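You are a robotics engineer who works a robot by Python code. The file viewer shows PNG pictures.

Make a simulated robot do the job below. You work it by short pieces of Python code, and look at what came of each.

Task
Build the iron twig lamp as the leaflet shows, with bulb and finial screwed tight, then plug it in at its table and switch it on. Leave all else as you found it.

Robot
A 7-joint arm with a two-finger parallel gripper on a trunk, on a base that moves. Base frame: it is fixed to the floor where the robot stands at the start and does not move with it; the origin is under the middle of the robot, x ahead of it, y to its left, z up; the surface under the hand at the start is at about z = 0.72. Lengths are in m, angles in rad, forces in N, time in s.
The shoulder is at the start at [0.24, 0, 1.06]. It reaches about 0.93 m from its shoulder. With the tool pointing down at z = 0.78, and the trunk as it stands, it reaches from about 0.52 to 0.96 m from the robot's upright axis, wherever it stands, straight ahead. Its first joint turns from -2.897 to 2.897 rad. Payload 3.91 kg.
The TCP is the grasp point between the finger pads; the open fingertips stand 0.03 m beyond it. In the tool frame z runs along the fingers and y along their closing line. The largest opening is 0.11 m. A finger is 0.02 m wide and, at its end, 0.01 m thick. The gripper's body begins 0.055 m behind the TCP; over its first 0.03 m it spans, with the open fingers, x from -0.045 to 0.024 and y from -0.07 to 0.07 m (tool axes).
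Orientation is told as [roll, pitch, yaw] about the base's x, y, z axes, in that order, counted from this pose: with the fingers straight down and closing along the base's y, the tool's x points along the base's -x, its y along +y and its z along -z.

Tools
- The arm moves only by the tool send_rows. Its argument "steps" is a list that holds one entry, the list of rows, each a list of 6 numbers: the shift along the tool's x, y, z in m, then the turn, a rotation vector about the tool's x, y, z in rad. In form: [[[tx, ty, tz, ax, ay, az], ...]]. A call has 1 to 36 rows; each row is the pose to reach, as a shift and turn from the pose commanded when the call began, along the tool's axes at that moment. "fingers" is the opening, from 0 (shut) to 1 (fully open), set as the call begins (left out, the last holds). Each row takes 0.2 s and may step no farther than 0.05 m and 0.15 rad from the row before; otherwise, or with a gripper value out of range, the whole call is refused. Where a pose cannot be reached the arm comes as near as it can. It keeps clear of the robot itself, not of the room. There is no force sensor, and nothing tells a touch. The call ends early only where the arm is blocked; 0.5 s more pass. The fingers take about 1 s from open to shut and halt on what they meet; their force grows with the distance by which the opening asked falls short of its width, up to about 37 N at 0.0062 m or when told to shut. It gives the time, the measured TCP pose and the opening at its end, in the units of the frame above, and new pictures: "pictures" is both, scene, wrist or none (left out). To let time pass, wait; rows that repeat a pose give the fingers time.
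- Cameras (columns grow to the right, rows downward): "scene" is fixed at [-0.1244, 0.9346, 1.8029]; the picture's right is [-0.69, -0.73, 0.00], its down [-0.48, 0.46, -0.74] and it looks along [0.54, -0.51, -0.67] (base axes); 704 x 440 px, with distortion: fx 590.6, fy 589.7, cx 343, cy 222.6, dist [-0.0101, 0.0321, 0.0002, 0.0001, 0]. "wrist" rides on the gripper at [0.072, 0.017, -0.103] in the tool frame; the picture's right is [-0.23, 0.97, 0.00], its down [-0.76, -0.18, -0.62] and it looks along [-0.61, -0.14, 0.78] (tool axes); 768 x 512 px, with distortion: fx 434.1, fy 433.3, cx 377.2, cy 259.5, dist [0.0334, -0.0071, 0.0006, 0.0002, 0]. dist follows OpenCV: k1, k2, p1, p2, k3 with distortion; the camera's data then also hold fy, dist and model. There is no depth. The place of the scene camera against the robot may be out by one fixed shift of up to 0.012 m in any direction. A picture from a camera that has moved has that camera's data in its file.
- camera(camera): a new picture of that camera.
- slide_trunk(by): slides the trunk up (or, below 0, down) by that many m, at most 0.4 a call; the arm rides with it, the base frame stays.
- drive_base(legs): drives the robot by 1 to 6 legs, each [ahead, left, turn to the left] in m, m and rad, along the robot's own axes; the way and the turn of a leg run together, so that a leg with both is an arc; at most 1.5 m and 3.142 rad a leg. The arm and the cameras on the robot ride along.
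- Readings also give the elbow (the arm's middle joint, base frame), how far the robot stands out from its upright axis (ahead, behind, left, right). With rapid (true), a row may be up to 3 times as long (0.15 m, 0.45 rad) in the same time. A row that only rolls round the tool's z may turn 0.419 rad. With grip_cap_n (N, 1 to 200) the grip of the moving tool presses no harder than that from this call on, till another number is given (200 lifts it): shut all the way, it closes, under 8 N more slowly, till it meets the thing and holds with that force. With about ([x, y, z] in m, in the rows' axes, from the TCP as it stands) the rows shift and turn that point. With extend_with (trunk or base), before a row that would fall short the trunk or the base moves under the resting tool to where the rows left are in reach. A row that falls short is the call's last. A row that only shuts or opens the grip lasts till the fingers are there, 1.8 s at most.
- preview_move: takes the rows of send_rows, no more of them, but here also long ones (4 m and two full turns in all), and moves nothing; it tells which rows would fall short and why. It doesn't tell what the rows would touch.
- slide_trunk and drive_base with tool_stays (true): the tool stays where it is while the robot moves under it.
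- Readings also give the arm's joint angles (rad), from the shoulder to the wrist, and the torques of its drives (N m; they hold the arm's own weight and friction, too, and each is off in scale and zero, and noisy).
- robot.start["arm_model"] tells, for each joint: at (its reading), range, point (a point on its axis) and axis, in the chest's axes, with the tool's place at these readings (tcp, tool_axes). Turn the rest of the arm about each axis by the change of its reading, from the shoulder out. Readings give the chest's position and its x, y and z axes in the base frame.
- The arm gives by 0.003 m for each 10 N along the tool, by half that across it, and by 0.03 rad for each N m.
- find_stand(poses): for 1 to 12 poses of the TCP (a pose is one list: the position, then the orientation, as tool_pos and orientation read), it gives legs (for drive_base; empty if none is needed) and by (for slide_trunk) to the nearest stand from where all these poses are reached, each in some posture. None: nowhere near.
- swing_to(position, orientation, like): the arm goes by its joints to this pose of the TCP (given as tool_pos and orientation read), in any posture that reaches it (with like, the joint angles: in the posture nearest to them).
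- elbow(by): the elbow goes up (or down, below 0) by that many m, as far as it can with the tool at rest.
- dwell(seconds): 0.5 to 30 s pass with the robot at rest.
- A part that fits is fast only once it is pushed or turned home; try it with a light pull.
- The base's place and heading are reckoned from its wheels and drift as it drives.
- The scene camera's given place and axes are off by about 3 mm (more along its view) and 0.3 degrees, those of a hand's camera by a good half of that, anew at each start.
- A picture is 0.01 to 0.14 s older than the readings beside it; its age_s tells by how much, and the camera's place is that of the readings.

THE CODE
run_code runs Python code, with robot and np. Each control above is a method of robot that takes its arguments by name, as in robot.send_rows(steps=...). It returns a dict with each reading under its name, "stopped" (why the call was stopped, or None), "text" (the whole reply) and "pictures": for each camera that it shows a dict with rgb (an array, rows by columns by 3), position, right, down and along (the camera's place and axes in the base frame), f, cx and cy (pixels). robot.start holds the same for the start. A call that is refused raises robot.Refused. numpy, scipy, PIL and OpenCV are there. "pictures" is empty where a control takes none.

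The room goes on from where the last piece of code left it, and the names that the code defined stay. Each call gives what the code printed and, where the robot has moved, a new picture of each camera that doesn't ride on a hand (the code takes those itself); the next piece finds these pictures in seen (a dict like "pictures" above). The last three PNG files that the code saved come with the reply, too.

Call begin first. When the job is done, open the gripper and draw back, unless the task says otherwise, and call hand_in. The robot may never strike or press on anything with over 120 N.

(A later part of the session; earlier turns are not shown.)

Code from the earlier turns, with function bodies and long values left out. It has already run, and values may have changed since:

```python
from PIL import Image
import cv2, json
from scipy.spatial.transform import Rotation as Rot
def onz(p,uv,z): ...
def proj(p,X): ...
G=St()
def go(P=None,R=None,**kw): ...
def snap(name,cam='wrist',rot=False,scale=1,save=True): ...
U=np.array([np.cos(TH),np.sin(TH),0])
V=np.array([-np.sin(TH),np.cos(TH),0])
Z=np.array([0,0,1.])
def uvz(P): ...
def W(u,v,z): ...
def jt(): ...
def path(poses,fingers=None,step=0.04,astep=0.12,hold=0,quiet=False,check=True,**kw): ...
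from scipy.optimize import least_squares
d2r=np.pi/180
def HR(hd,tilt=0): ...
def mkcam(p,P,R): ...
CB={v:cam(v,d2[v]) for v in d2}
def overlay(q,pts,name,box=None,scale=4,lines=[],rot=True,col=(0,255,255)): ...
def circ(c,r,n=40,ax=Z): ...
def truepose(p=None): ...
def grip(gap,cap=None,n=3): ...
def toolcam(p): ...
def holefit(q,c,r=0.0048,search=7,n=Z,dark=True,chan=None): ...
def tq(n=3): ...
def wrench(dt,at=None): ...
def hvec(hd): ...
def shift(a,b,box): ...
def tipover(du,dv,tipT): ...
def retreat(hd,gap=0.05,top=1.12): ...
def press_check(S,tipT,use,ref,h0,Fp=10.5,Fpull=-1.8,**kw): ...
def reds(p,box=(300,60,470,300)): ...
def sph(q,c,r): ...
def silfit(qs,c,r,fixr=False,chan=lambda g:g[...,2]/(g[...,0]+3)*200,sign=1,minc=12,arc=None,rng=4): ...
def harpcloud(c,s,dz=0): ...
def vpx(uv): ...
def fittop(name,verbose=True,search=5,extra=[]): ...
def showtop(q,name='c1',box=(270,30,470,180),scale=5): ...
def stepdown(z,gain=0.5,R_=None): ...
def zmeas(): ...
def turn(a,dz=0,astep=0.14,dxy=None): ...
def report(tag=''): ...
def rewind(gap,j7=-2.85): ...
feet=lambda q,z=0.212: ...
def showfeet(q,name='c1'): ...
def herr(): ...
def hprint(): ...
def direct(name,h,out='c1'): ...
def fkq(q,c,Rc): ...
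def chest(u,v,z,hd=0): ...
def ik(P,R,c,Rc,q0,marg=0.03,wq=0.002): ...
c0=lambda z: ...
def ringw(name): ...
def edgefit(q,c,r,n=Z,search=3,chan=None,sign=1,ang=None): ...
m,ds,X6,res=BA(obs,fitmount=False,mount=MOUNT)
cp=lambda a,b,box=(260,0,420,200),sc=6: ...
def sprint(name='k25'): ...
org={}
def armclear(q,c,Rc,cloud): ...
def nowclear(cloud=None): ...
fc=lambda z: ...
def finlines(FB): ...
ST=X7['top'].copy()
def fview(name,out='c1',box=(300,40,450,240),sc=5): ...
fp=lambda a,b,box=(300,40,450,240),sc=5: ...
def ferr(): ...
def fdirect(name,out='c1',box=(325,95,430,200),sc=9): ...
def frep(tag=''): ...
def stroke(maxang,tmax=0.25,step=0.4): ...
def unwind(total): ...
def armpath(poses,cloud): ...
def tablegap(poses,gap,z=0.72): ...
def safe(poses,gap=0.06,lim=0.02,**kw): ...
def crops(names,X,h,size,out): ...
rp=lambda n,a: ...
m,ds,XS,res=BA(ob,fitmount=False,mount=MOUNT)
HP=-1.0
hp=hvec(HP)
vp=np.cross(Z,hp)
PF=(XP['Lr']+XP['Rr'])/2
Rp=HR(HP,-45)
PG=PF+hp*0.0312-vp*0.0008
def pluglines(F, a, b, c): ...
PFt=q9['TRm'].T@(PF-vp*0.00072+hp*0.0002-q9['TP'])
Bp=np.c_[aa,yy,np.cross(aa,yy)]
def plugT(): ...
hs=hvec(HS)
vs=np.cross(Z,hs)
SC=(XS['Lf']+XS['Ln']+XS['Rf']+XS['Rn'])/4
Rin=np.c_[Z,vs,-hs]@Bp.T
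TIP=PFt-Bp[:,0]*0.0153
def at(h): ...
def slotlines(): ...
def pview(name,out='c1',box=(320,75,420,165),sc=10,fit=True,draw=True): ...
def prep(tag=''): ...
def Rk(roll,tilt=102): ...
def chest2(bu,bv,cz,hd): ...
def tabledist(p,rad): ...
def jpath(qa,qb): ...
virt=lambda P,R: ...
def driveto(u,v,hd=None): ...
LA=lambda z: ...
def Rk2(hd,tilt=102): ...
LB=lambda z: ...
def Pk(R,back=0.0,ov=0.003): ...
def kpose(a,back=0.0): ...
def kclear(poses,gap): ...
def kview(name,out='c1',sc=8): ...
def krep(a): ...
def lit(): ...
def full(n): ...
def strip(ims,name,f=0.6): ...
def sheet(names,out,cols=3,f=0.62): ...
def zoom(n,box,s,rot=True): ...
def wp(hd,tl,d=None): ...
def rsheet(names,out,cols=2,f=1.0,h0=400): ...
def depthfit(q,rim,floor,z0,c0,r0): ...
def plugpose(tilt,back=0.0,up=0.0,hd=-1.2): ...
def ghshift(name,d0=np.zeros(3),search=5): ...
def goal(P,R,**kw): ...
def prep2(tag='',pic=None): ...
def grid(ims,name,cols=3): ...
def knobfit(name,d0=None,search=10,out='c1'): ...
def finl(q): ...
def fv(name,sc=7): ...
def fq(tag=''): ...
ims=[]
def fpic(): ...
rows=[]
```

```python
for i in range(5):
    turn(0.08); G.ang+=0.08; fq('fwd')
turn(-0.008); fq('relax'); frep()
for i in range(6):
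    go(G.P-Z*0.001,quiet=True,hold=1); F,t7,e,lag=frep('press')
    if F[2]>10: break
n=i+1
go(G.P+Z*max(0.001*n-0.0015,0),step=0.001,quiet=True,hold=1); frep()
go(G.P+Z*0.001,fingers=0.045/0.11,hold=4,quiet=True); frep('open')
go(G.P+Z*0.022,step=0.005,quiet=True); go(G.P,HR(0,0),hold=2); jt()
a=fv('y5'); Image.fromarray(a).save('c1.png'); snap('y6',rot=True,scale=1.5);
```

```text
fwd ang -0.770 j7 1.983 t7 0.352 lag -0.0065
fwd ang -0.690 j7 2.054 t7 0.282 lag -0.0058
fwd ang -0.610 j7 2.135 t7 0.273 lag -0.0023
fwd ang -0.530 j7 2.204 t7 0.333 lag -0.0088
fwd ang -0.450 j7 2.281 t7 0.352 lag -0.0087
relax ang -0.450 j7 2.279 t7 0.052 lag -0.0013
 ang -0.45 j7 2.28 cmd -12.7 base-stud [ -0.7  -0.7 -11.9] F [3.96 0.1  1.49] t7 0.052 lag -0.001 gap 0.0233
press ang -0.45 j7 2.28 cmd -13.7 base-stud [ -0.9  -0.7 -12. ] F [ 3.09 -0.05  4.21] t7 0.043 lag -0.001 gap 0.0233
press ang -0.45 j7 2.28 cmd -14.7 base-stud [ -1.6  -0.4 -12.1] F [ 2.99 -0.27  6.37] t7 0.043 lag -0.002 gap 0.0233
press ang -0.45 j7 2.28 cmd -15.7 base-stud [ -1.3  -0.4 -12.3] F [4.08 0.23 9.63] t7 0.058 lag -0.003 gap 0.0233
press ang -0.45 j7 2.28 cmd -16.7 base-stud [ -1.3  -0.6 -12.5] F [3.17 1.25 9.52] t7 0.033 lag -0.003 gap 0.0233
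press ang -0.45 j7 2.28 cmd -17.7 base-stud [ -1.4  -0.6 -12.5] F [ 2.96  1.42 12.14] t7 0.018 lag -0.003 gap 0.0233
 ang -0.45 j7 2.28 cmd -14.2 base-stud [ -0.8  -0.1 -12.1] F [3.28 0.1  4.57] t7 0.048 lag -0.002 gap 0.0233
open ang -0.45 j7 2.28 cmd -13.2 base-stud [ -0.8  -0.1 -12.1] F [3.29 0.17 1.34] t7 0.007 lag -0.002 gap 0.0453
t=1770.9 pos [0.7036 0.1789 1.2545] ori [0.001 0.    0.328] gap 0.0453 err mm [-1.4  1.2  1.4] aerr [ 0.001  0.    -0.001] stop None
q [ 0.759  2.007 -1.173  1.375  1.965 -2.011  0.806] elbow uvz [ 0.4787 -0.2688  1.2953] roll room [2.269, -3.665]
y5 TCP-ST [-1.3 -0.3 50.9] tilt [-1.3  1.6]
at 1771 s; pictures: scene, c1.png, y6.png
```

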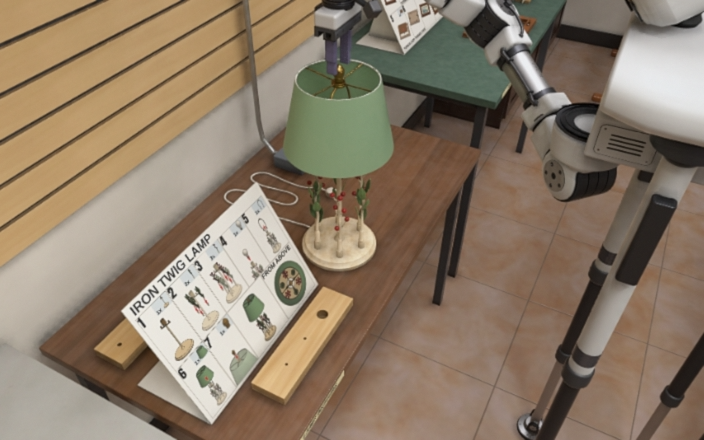

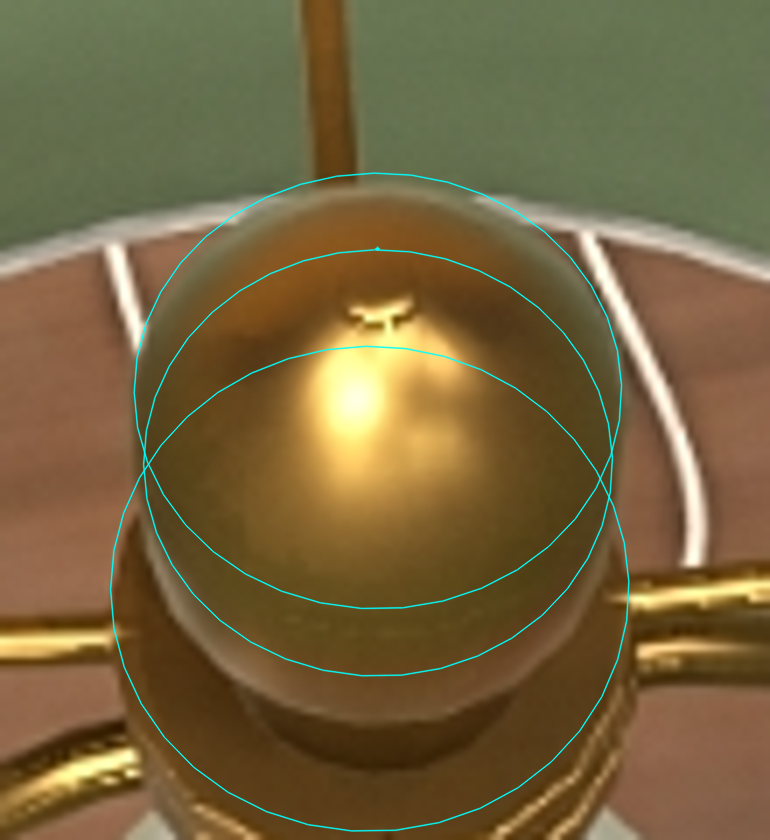

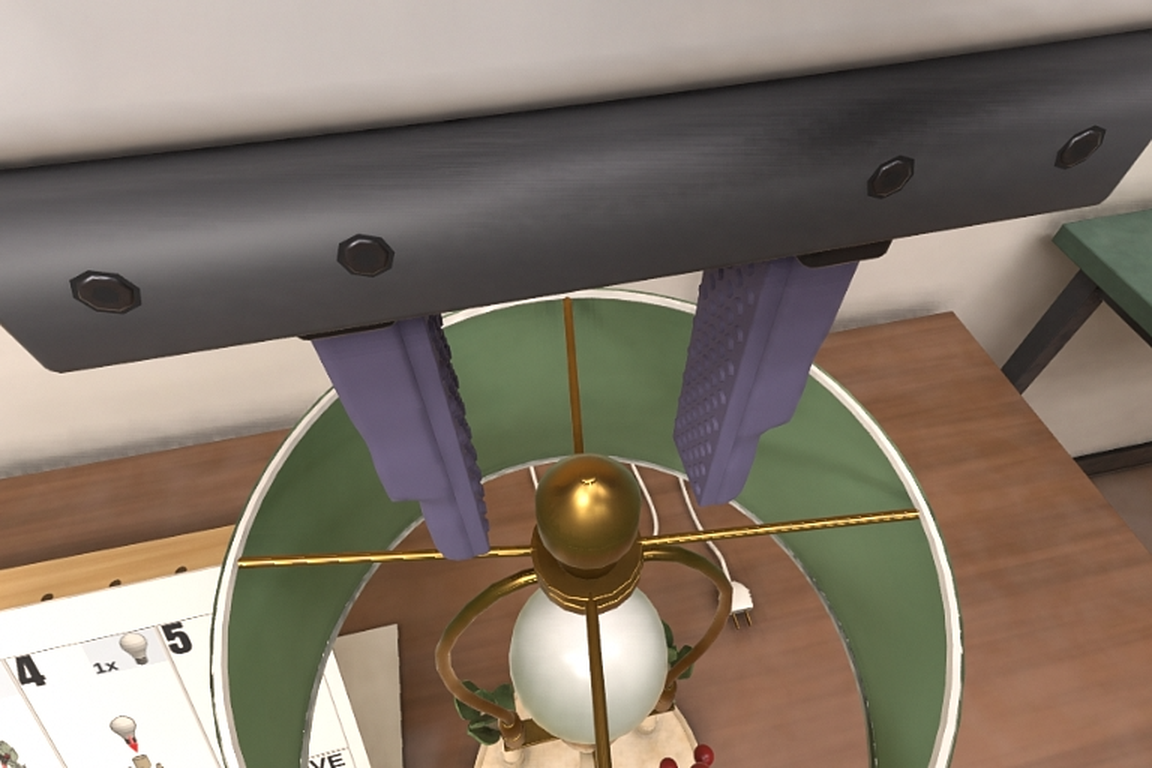

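```python
q=mkcam(G.pics['y6'],*( (lambda P,R:(P+G.loff,R))(*truepose(G.pics['y6']))))
ur=lambda a,b:np.array([767-((a+.5)/1.5-.5),511-((b+.5)/1.5-.5)])
AX=np.r_[ST[:2],0]
for a,b in ((567,298),(240,564),(917,515)):
    for z_ in (1.2,): X=onz(q,ur(a,b),z_); d_=uvz(X-AX); print((a,b),round(np.hypot(*d_[:2]),4),round(np.degrees(np.arctan2(d_[1],d_[0])),1))
print({k:uvz(v).round(4) for k,v in X6.items() if k in('ring','far','left','right')})
SPK=8.0
def topcloud(spk):
    L=[circ(AX+Z*z,r,181) for z,r in ((1.2035,0.0905),(1.2,0.089),(1.19,0.092),(1.17,0.096))]
    for k in range(4):
        e=hvec(spk+90*k); s=np.linspace(0,1,60)[:,None]; L.append(AX+e*(0.015+0.075*s)+Z*(1.1935+0.008*s))
    L+=[circ(AX+Z*z,r,48) for z,r in ((1.186,0.016),(1.194,0.016),(1.2,0.009),(1.209,0.0125),(1.215,0.013),(1.221,0.0125),(1.227,0.008),(1.2325,0.002))]
    L.append(harpcloud(AX,hvec(90-1),1.186-0.921))
    return np.vstack(L)
TOP=topcloud(SPK)
overlay(q,[],'c1',box=(100,0,700,340),scale=2,lines=[[AX+hvec(SPK+90*k)*0.015+Z*1.1935,AX+hvec(SPK+90*k)*0.09+Z*1.2015] for k in range(4)]+[circ(AX+Z*1.2035,0.0905,97),sph(q,AX+Z*1.1005,0.0296)]);
BC=AX+Z*1.1005
def poke(phi,th,lat,out=0.0):
    R=HR(phi,-th); e=hvec(phi); n=e*np.cos(lat*d2r)+Z*np.sin(lat*d2r)
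    return (BC+n*(0.0296+out)-R@np.array([0.0095,0,0.03]),R)
def hb2(P,R):
    x=(TOP-P)@R; ds=[]
    for lo,hi in [((-0.024,-0.06,-0.096),(0.024,0.06,-0.055)),((-0.045,-0.016,-0.097),(-0.024,0.016,-0.055)),((-0.0105,-0.018,-0.055),(0.0105,0.018,0.005)),((-0.0105,-0.011,0.005),(0.0105,0.011,0.03)),((0.055,-0.005,-0.135),(0.105,0.04,-0.088)),((0.024,0.0,-0.14),(0.07,0.025,-0.1))]:
        dd=np.maximum(np.array(lo)-x,x-np.array(hi)); ds.append((np.linalg.norm(np.maximum(dd,0),axis=1)+np.minimum(dd.max(1),0)).min())
    return (np.array(ds)*1000).round(1)
for th in (8,12,16,20):
    for lat in (50,60,70):
        print(th,lat,hb2(*poke(135+SPK,th,lat)),hb2(*poke(135+SPK+12,th,lat))[2:4])
```

```text
(567, 298) 0.0871 -8.7
(240, 564) 0.0881 82.4
(917, 515) 0.0872 -100.3
{'far': array([ 0.8706, -0.476 ,  0.8877]), 'left': array([ 0.7821, -0.387 ,  0.8887]), 'right': array([ 0.7801, -0.5616,  0.8884]), 'ring': array([ 0.7825, -0.4742,  0.8822])}
8 50 [ 2.2  2.6  7.2 24.5 15.8 24.1] [ 0.6 28.8]
8 60 [-0.3  7.4  3.9 23.5 20.6 26.5] [-1.5 26.8]
8 70 [-3.9 12.4  0.6 22.8 25.2 28. ] [-3.6 25.6]
12 50 [-1.2 -2.8 10.8 24.5 15.6 26.6] [ 3.1 29.2]
12 60 [ 1.7  1.3  7.3 23.6 18.8 28.6] [ 0.6 27.1]
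12 70 [ 0.7  6.2  3.7 23.  22.1 29.8] [-1.5 25.7]
16 50 [-4.9 -8.2 14.2 24.5 17.6 29.6] [ 6.1 29.8]
16 60 [-1.9 -4.3 10.9 23.6 19.7 31.3] [ 3.3 27.5]
16 70 [ 0.8  0.3  7.2 23.1 21.8 32.1] [ 0.6 25.9]
20 50 [-8.7 -6.2 16.  24.7 21.1 33.1] [ 9.1 30.4]
20 60 [ -5.6 -10.   13.   23.7  22.4  34.4] [ 6.2 28.1]
20 70 [-2.5 -5.4  9.9 23.2 23.  34.9] [ 3.2 26.2]
at 1771 s; pictures: c1.png
```

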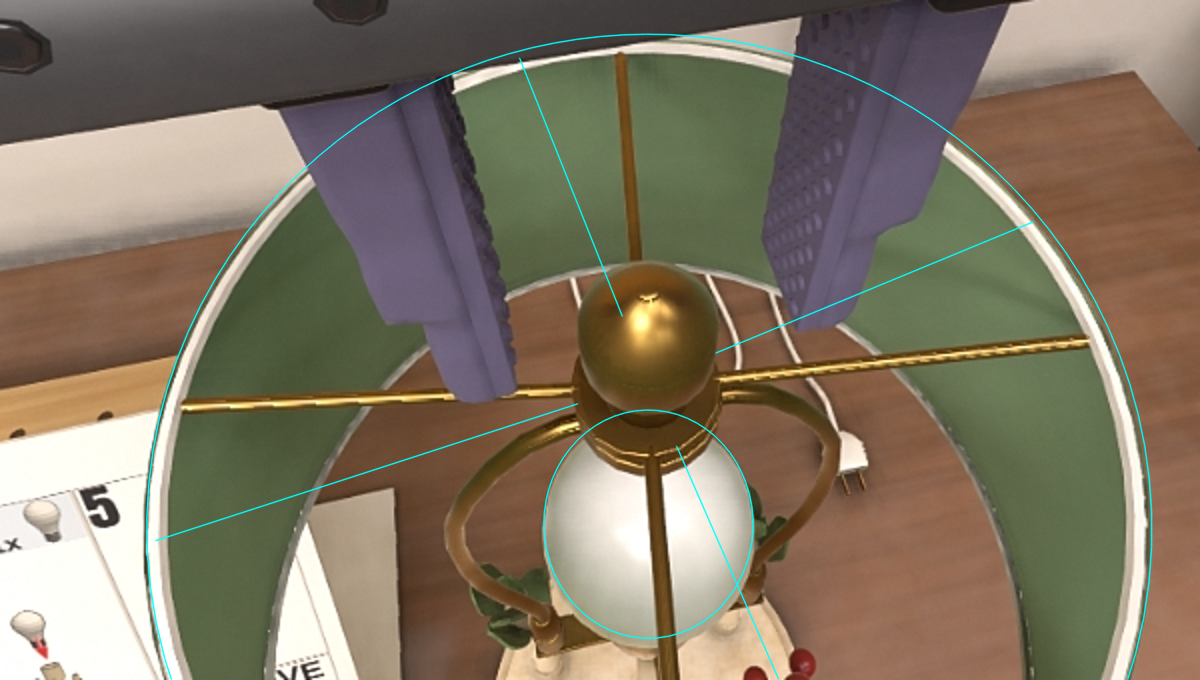

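```python
path([(G.P+Z*0.012-U*0.005,HR(0,5)),(W(0.69,-0.06,1.28),HR(0,12))],step=0.008,astep=0.05,quiet=True)
safe([(W(0.67,-0.16,1.28),HR(0,15)),(W(0.675,-0.255,1.27),HR(0,20))],gap=0.045,step=0.025,quiet=True); jt()
driveto(-0.02,-0.33)
safe([(W(0.67,-0.50,1.15),HR(0,15)),(W(0.65,-0.42,1.0),HR(0,10))],gap=0.045,step=0.03,quiet=True); jt()
driveto(0.128,-0.33)
for P_,R_ in [(W(0.88,-0.33,0.88),HR(0,5)),(W(0.875,-0.25,0.82),HR(HP,-25)),(PG+Z*0.03,Rp)]:
    safe([(P_,R_)],gap=0.045,step=0.02,astep=0.08,quiet=True); jt()
go(hold=2); p=snap('r10',save=False); Pt,Rt=truepose(p); q=mkcam(p,Pt,Rt); CB['r10']=q; org['r10']=(260,20,500,250); org['r10_s']=4
overlay(q,[],'c1',box=org['r10'],scale=4,lines=pluglines(PF,hp,vp,Z));
```

```text
hand 0.044->0.081 arm 0.176->0.228 table [0.5935 0.6118 0.5184 0.5184 0.5968 0.6294]
q [ 1.314  1.878 -0.942  1.655  1.805 -1.834  0.496] elbow uvz [ 0.3378 -0.3899  1.2598] roll room [1.396, -3.491]
base [-0.022 -0.33   0.   ] 0.9 None TCP [ 0.675 -0.516  1.27 ] elbow [ 0.34 -0.65  1.26]
hand 0.183->0.183 arm 0.213->0.213 table [0.33   0.3403 0.2487 0.2487 0.3484 0.3762]
q [ 1.302  1.646 -1.398  2.14   1.593 -1.559  0.859] elbow uvz [ 0.3525 -0.667   1.1586] roll room [2.094, -3.84]
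base [ 0.125 -0.329  0.   ] 0.5 None TCP [ 0.797 -0.414  1.   ] elbow [ 0.5  -0.66  1.16]
hand 0.111->0.111 arm 0.121->0.121 table [0.2127 0.2189 0.1292 0.1292 0.2385 0.2635]
q [ 0.935  1.487 -1.637  1.829  1.405 -1.47   0.918] elbow uvz [ 0.6121 -0.5924  1.1039] roll room [2.094, -3.84]
hand 0.078->0.079 arm 0.111->0.119 table [0.1397 0.1326 0.0686 0.0686 0.203  0.2124]
q [ 0.559  1.37  -1.663  1.325  1.716 -1.735  0.82 ] elbow uvz [ 0.6898 -0.4814  1.0645] roll room [2.443, -3.84]
hand 0.083->0.106 arm 0.124->0.124 table [0.0821 0.0687 0.0319 0.0319 0.1613 0.1592]
q [ 0.354  1.274 -1.693  0.927  1.873 -1.93   0.665] elbow uvz [ 0.7034 -0.4067  1.0314] roll room [2.443, -3.665]
t=1788.8 pos [0.8884 0.0577 0.782 ] ori [0.002 0.784 0.311] gap 0.0453 err mm [-1.8  2.9  1.8] aerr [ 0.002 -0.001 -0.002] stop None
at 1789 s; pictures: scene, c1.png
```

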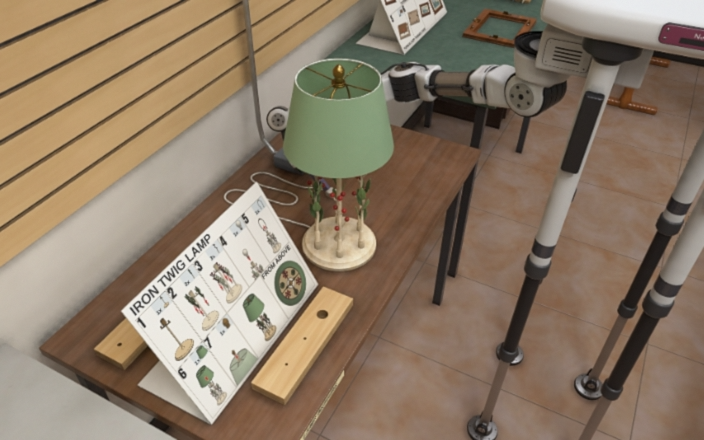

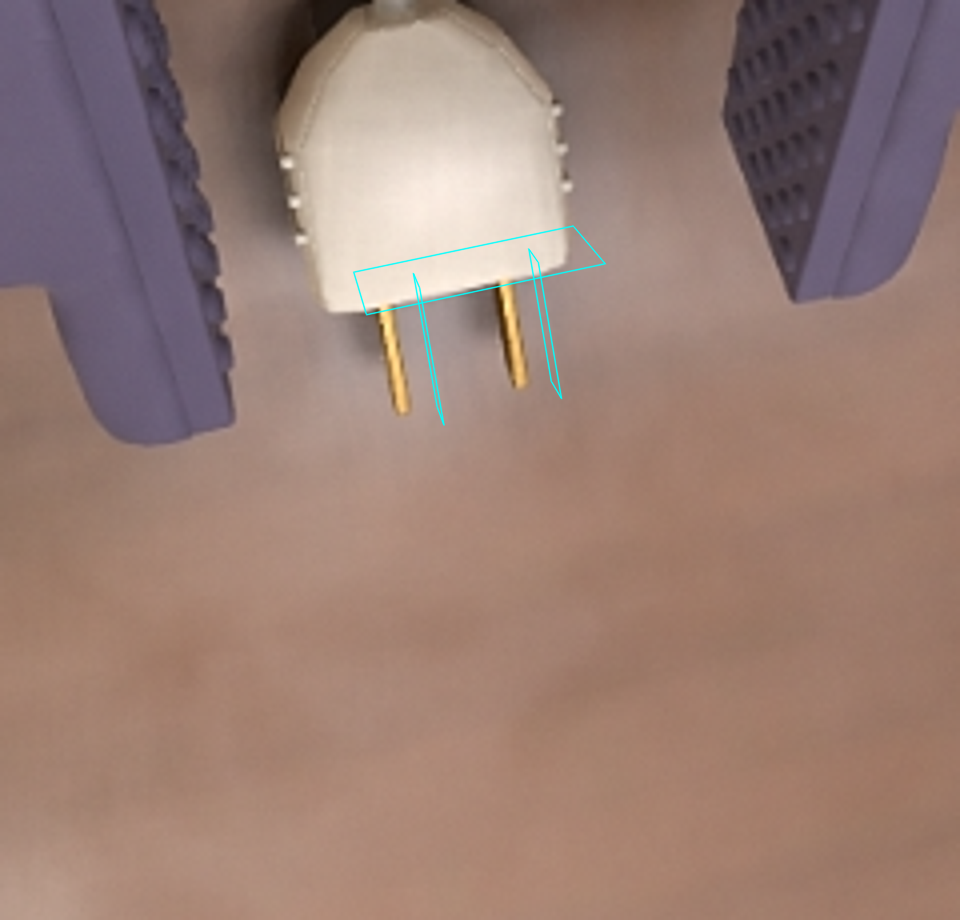

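```python
A=[onz(q,rp('r10',u),0.7309) for u in ((402,412),(519,386))]; Bm=[onz(q,rp('r10',u),0.7309) for u in ((444,425),(562,399))]
d=np.mean(Bm,0)-np.mean(A,0); print(uvz(d)*1000, uvz(A[1]-A[0]),uvz(Bm[1]-Bm[0])); G.poff=d
goal(PG+Z*0.012,Rp,step=0.008,hold=2); goal(PG+Z*0.006,Rp,step=0.003,hold=2,quiet=True); G.t0=tq(3)
for i in range(6):
    go(G.P-Z*0.001,quiet=True,hold=1); F=wrench(tq(2)-G.t0); Pt,Rt=truepose(); print((uvz(Pt+G.poff-PG)*1000).round(1),F[:3])
    if F[2]>2.5 or Pt[2]<PG[2]+0.0012: break
snap('r11',save=False)
Image.fromarray(np.hstack([overlay(toolcam(G.pics[n]),[],None,box=(290,80,450,250),scale=5,lines=plugT()) for n in ('r11','p8')])).save('c1.png')
```

```text
[-2.4805 -4.1573  0.    ] [-0.0002 -0.0126  0.    ] [-0.0003 -0.0128  0.    ]
t=1789.9 pos [0.8894 0.0605 0.7618] ori [0.002 0.784 0.313] gap 0.0453 err mm [-2.2  2.6  1.6] aerr [ 0.002 -0.001  0.   ] stop None
[-0.  -0.2  4.5] [ 1.89  0.2  -1.25]
[-0.2 -0.4  2.8] [ 1.37  0.2  -1.09]
[ 0.8 -0.1  2.7] [ 2.44  0.52 -1.42]
[-0.3 -1.   1.2] [ 3.69  0.63 -1.95]
[-0.2 -0.9  0.7] [ 2.57  0.5  -1.59]
at 1798 s; pictures: scene, c1.png
```

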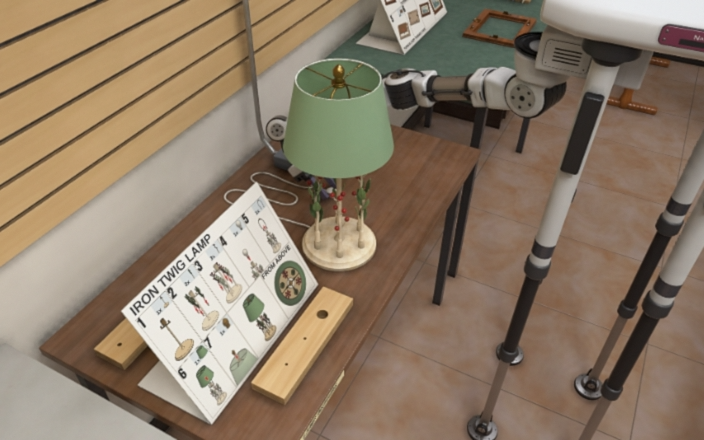

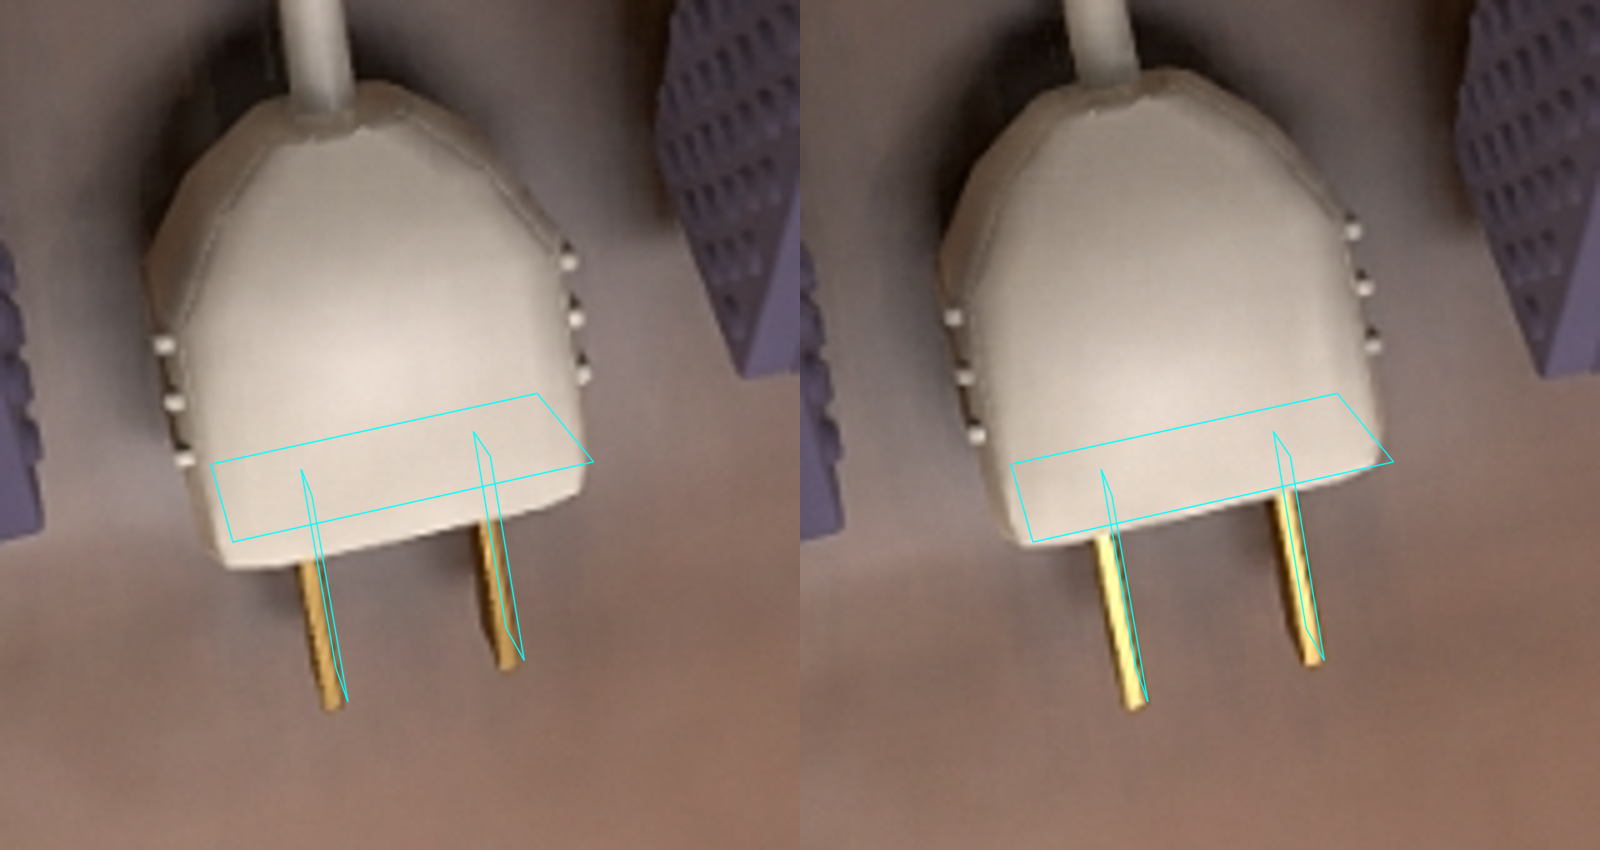

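```python
def feats(name):
    a=G.pics[name]['rgb'].astype(float); return a
PIV=PF+hp*0.008-G.poff
go(G.P+Z*0.003,quiet=True)
Rn=HR(HP,-36); Qr=Rn@G.R.T
go(PIV+Z*0.003+Qr@(G.P-PIV-Z*0.003),Rn,step=0.003,astep=0.04,hold=2); print(tablegap([(G.P,G.R)],0.045))
snap('r12',save=False)
Image.fromarray(np.hstack([overlay(toolcam(G.pics[n]),[],None,box=(290,80,450,250),scale=5,lines=plugT()) for n in ('r12','p8')])).save('c1.png')
```

```text
t=1799.3 pos [0.8856 0.0583 0.7578] ori [0.006 0.628 0.313] gap 0.0453 err mm [-3.   1.5  1.8] aerr [ 0.005  0.001 -0.002] stop None
[0.0663 0.0556 0.0058 0.0058 0.1395 0.1426]
at 1799 s; pictures: scene, c1.png
```

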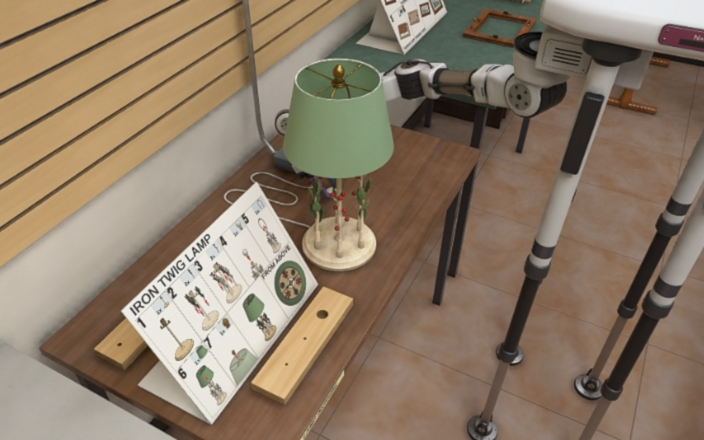

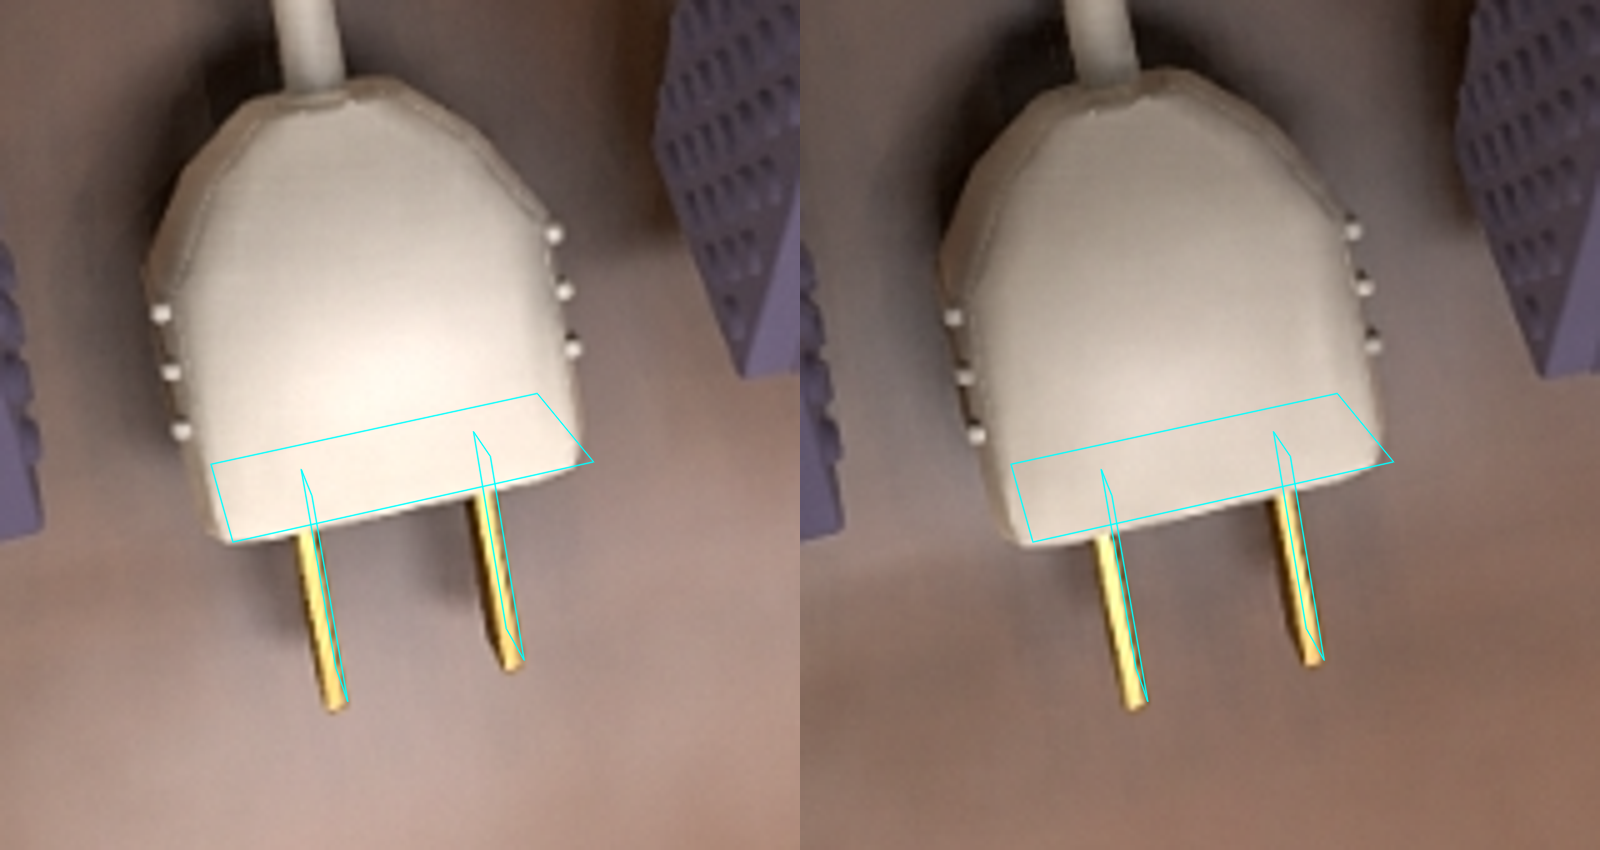

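```python
go(G.P+G.R@np.array([-0.416,-0.05,0.90])*0.0028,step=0.0015,hold=2); G.t0=tq(2); snap('r13',save=False)
grip(0.0,cap=200,n=6); print(wrench(tq(2)-G.t0))
go(G.P+Z*0.03,step=0.005,hold=1,quiet=True); snap('r14',save=False)
Image.fromarray(np.hstack([overlay(toolcam(G.pics[n]),[],None,box=(300,85,440,240),scale=4,lines=plugT()) for n in ('r13','r14','p10')])).save('c1.png')
for P_,R_ in [(W(0.875,-0.25,0.82),HR(HP,-25)),(W(0.90,-0.285,0.845),HR(HP,10)),(at(0.03)-hs*0.04,Rin),(at(0.016),Rin)]:
    safe([(P_,R_)],gap=0.026,step=0.012,astep=0.07,quiet=True)
go(hold=2); jt(); e,I=pview('r15',out='c2',box=(300,40,440,180),sc=7,fit=False)
```

```text
t=1800.2 pos [0.8876 0.0585 0.7549] ori [0.005 0.632 0.314] gap 0.0453 err mm [-0.5  2.   1.7] aerr [ 0.003  0.005 -0.001] stop None
gap asked 0.0 got 0.0259 None
[-0.17 -0.06  0.43  0.01 -0.08 -0.01]
hand 0.079->0.079 arm 0.119->0.119 table [0.1029 0.0929 0.0401 0.0401 0.1743 0.1787]
hand 0.076->0.087 arm 0.077->0.077 table [0.1437 0.1376 0.0704 0.0704 0.1934 0.2151]
hand 0.071->0.074 arm 0.070->0.079 table [0.1448 0.1802 0.0927 0.0928 0.1105 0.1509]
hand 0.076->0.088 arm 0.088->0.099 table [0.1308 0.1662 0.0808 0.0808 0.0965 0.1369]
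t=1812.6 pos [1.0324 0.0222 0.8307] ori [ 0.004 -0.793  0.307] gap 0.0259 err mm [-2.   1.8  1.6] aerr [ 0.004 -0.003  0.002] stop None
q [ 0.906  1.393 -1.857  1.82   0.536 -1.005  1.321] elbow uvz [ 0.6125 -0.5838  1.0646] roll room [2.618, -5.236]
by pose [ 0.41  1.82 17.76] fitted [ 0.41  1.82 17.76] lean [-5.  -3.3] yaw -2.1
at 1813 s; pictures: scene, c1.png, c2.png
```

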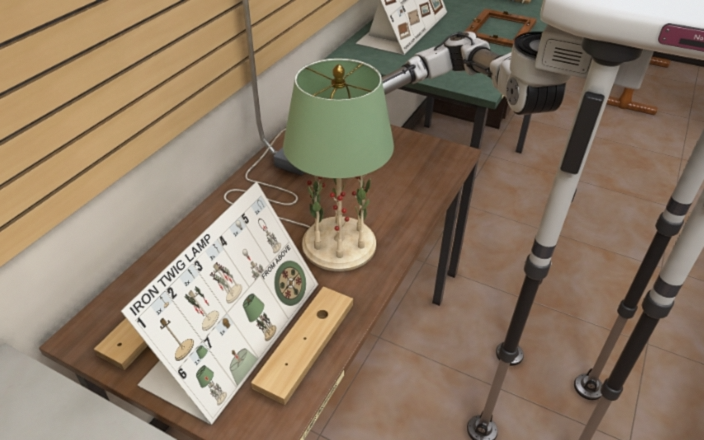

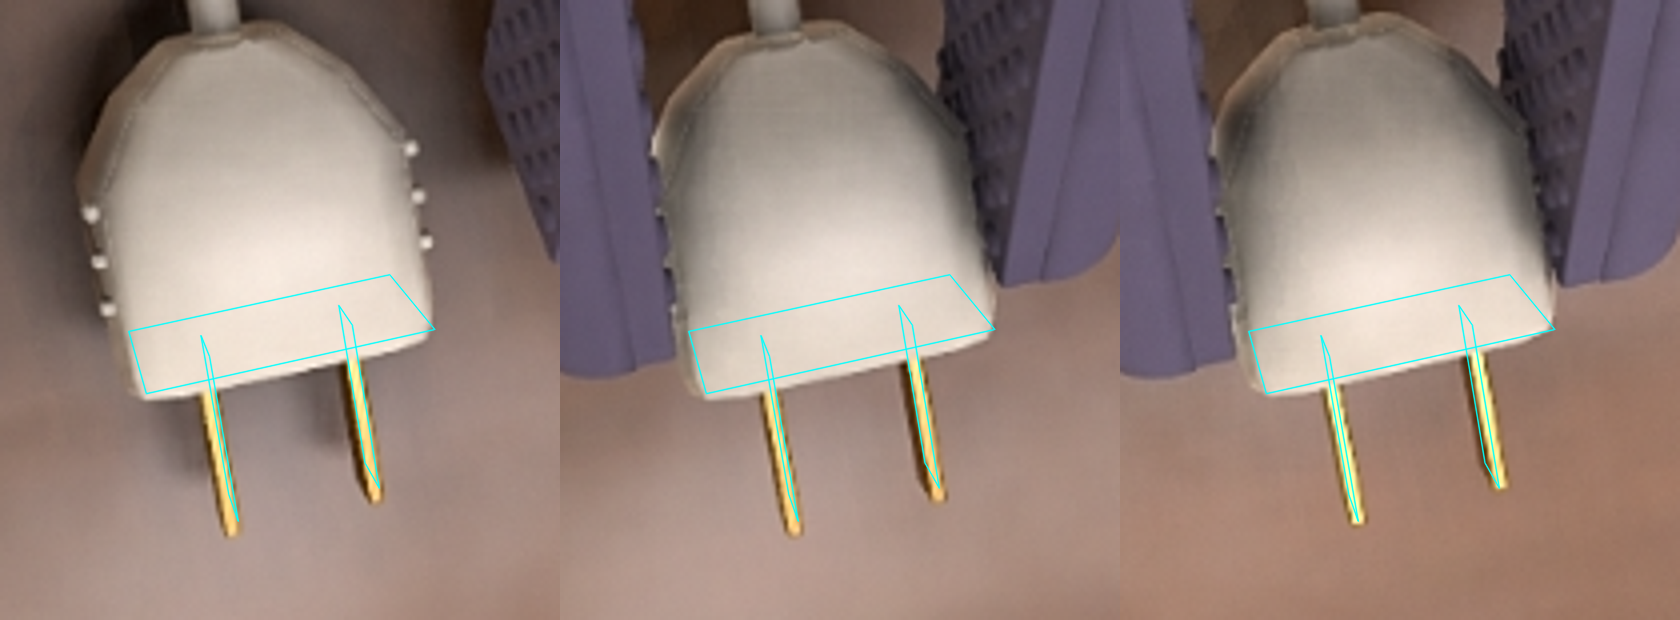

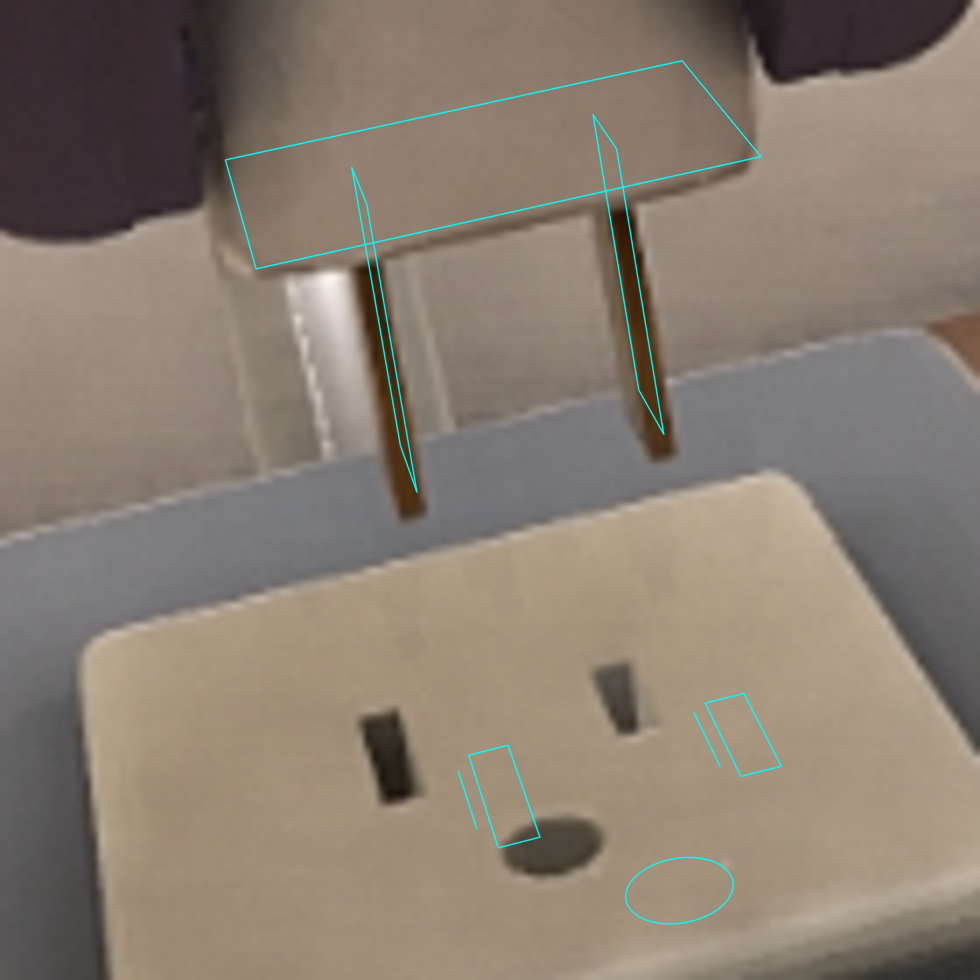

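```python
org['r15']=(300,40,440,180); org['r15_s']=7
p=G.pics['r15']; t=toolcam(p); PFt0,Bp0,TIP0,Rin0=PFt.copy(),Bp.copy(),TIP.copy(),Rin.copy()
obs_t=np.array([rp('r15',(412,517)),rp('r15',(661,458))]); edge=[rp('r15',(450,243)),rp('r15',(560,218))]
def model(x):
    Qm=Rot.from_rotvec([0,x[3],0]).as_matrix(); c0=PFt0+Bp0[:,0]*0.01; B=Qm@Bp0; F=c0+Qm@(PFt0-c0)+x[:3]; return F,B
def res(x):
    F,B=model(x); tips=np.array([F+B[:,1]*s*0.0064-B[:,0]*0.0151+B[:,2]*0.0028 for s in (1,-1)])
    e=proj(t,np.array([F+B[:,1]*s*0.0125+B[:,2]*0.008 for s in (1,-1)])); n=np.array([-(e[1]-e[0])[1],(e[1]-e[0])[0]]); n/=np.linalg.norm(n)
    return np.r_[(proj(t,tips)-obs_t).ravel()/0.3,[((u-e[0])@n)/0.5 for u in edge],x[:3]/0.001,x[3]/0.06]
s=least_squares(res,np.zeros(4),x_scale=1e-3); print(s.x.round(4),s.fun.round(1))
PFt,Bp=model(s.x); TIP=PFt-Bp[:,0]*0.0153; Rin=np.c_[Z,vs,-hs]@Bp.T; print(Rot.from_matrix(Rin@Rin0.T).as_rotvec().round(3))
Pt,Rt=truepose(p); q=mkcam(p,Pt,Rt); G.poff=XS['gh']-onz(q,rp('r15',(552,846)),XS['gh'][2]); print(uvz(G.poff)*1000)
goal(at(0.007),Rin,step=0.005,astep=0.03,hold=2)
def pview2(name,out='c1',box=(320,70,420,165),sc=10,draw=True):
    p=snap(name,save=False); Pt,Rt=truepose(p); q=mkcam(p,Pt+G.poff,Rt)
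    uv,s_,rms,lo=holefit(q,XS['gh'],r=0.0026,search=6); d=XS['gh']-onz(q,uv,XS['gh'][2]); q=mkcam(p,Pt+G.poff+d,Rt)
    tip=q['TP']+Rt@TIP; e=tip-SC; Bw=Rt@Bp
    print('score',round(s_,1),'shift',(uvz(d)*1000).round(2),'tip',(uvz(e)*1000).round(2),'lean',(uvz(Bw[:,0])[:2]*1000).round(1),'yaw',round(float(Bw[:,1]@hs)*1000,1))
    foot=[[np.r_[(tip+s*0.0064*Bw[:,1]+k*0.0028*Bw[:,2])[:2],SC[2]] for k in (1,-1)] for s in (1,-1)]
    I=overlay(q,[],out,box=box,scale=sc,lines=(slotlines()+foot+pluglines(q['TP']+Rt@PFt,*Bw.T)) if draw else []); return e,I
e,I=pview2('r16')
```

```text
[0.0009 0.0005 0.0003 0.025 ] [-0.1  0.1  0.1 -0.   0.1 -0.1  0.9  0.5  0.3  0.4]
[ 0.008 -0.024 -0.   ]
[-6.2263 -4.9109  0.    ]
t=1813.7 pos [1.0368 0.027  0.8203] ori [ 0.007 -0.814  0.305] gap 0.0259 err mm [-2.3  2.   1.7] aerr [0.005 0.002 0.002] stop None
score 43.8 shift [0.97 0.8  0.  ] tip [0.54 0.24 6.21] lean [ 0.1 -4. ] yaw -2.7
at 1814 s; pictures: scene, c1.png
```

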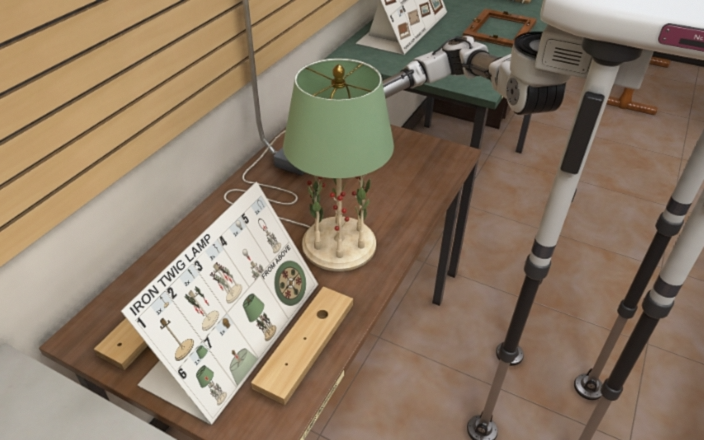

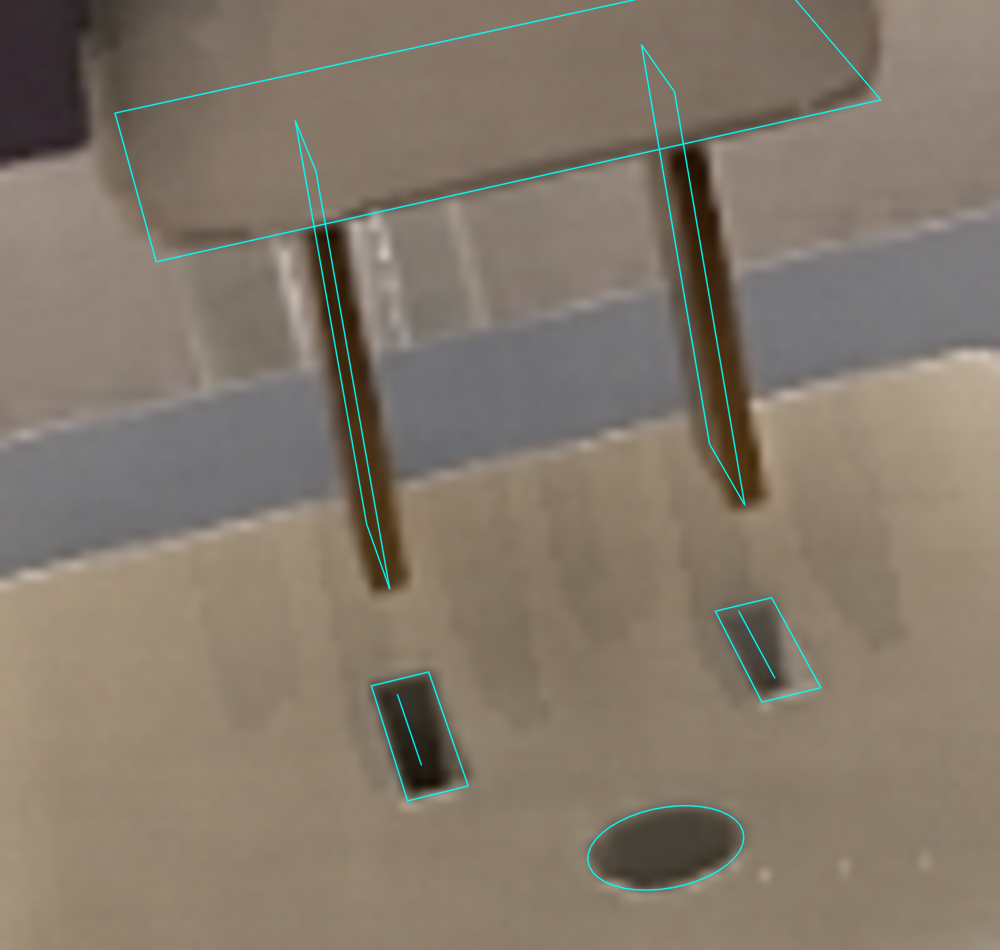

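```python
G.poff=G.poff+W(0.0006,0.0005,0)
for i,dz in enumerate((0.0015,0.0015,0.0005,0.0,0.0,0.0)):
    go(G.P-0.7*np.r_[e[:2],0]-Z*dz,quiet=True,hold=2); e,I=pview2('r17',out=None)
    if i>=2 and abs(e@V)<0.00025 and abs(e@U)<0.0005: break
G.t0=tq(3); ims=[]
for i in range(7):
    go(G.P-Z*0.001,quiet=True,hold=1); F=prep2('down')
    if F[2]>3.5: break
e,I=pview2('r18',draw=False)
```

```text
score 47.9 shift [ 0.94 -1.34  0.  ] tip [ 1.93 -0.01  4.14] lean [-0.8 -3.2] yaw -1.7
score 44.1 shift [0.85 0.33 0.  ] tip [-0.37 -0.55  3.15] lean [-0.3 -3.2] yaw -1.7
score 45.8 shift [0.87 0.28 0.  ] tip [-0.32 -0.51  3.13] lean [-0.2 -3.3] yaw -1.6
score 44.5 shift [ 1.38 -0.44  0.  ] tip [0.78 0.72 1.83] lean [-0.4 -2.9] yaw -2.0
score 39.4 shift [-0.33  0.69  0.  ] tip [-1.71  0.45  2.51] lean [-1.9 -2.2] yaw -0.4
score 38.6 shift [0.05 0.25 0.  ] tip [ 0.66 -0.04  1.92] lean [-1.1 -3.6] yaw -1.2
down cmd h 0.9 tip [0.9 0.1 0.4] F [ 0.08  0.02  0.09 -0.02 -0.01 -0.  ] gap 0.0259
down cmd h -0.1 tip [0.9 0.1 0.5] F [-0.01 -0.01 -0.14  0.01 -0.05 -0.  ] gap 0.0259
down cmd h -1.1 tip [-0.5  0.3 -0. ] F [ 0.32  0.11 -0.01 -0.01  0.03 -0.01] gap 0.0259
down cmd h -2.1 tip [-0.2 -0.  -1.5] F [ 0.36  0.13 -0.32 -0.02  0.01 -0.03] gap 0.0259
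down cmd h -3.1 tip [-0.1 -0.3 -3.8] F [ 0.23  0.02 -0.33  0.   -0.02 -0.03] gap 0.0259
down cmd h -4.1 tip [-0.7  0.2 -3.8] F [-0.17 -0.12 -0.14  0.02 -0.06  0.02] gap 0.0259
down cmd h -5.1 tip [ 0.3  0.2 -4.8] F [ 0.67  0.35 -0.38 -0.07  0.03 -0.07] gap 0.0259
score 30.2 shift [-0.59 -0.16  0.  ] tip [-0.27  0.05 -4.81] lean [-0.8 -3.4] yaw -1.7
at 1827 s; pictures: scene, c1.png
```

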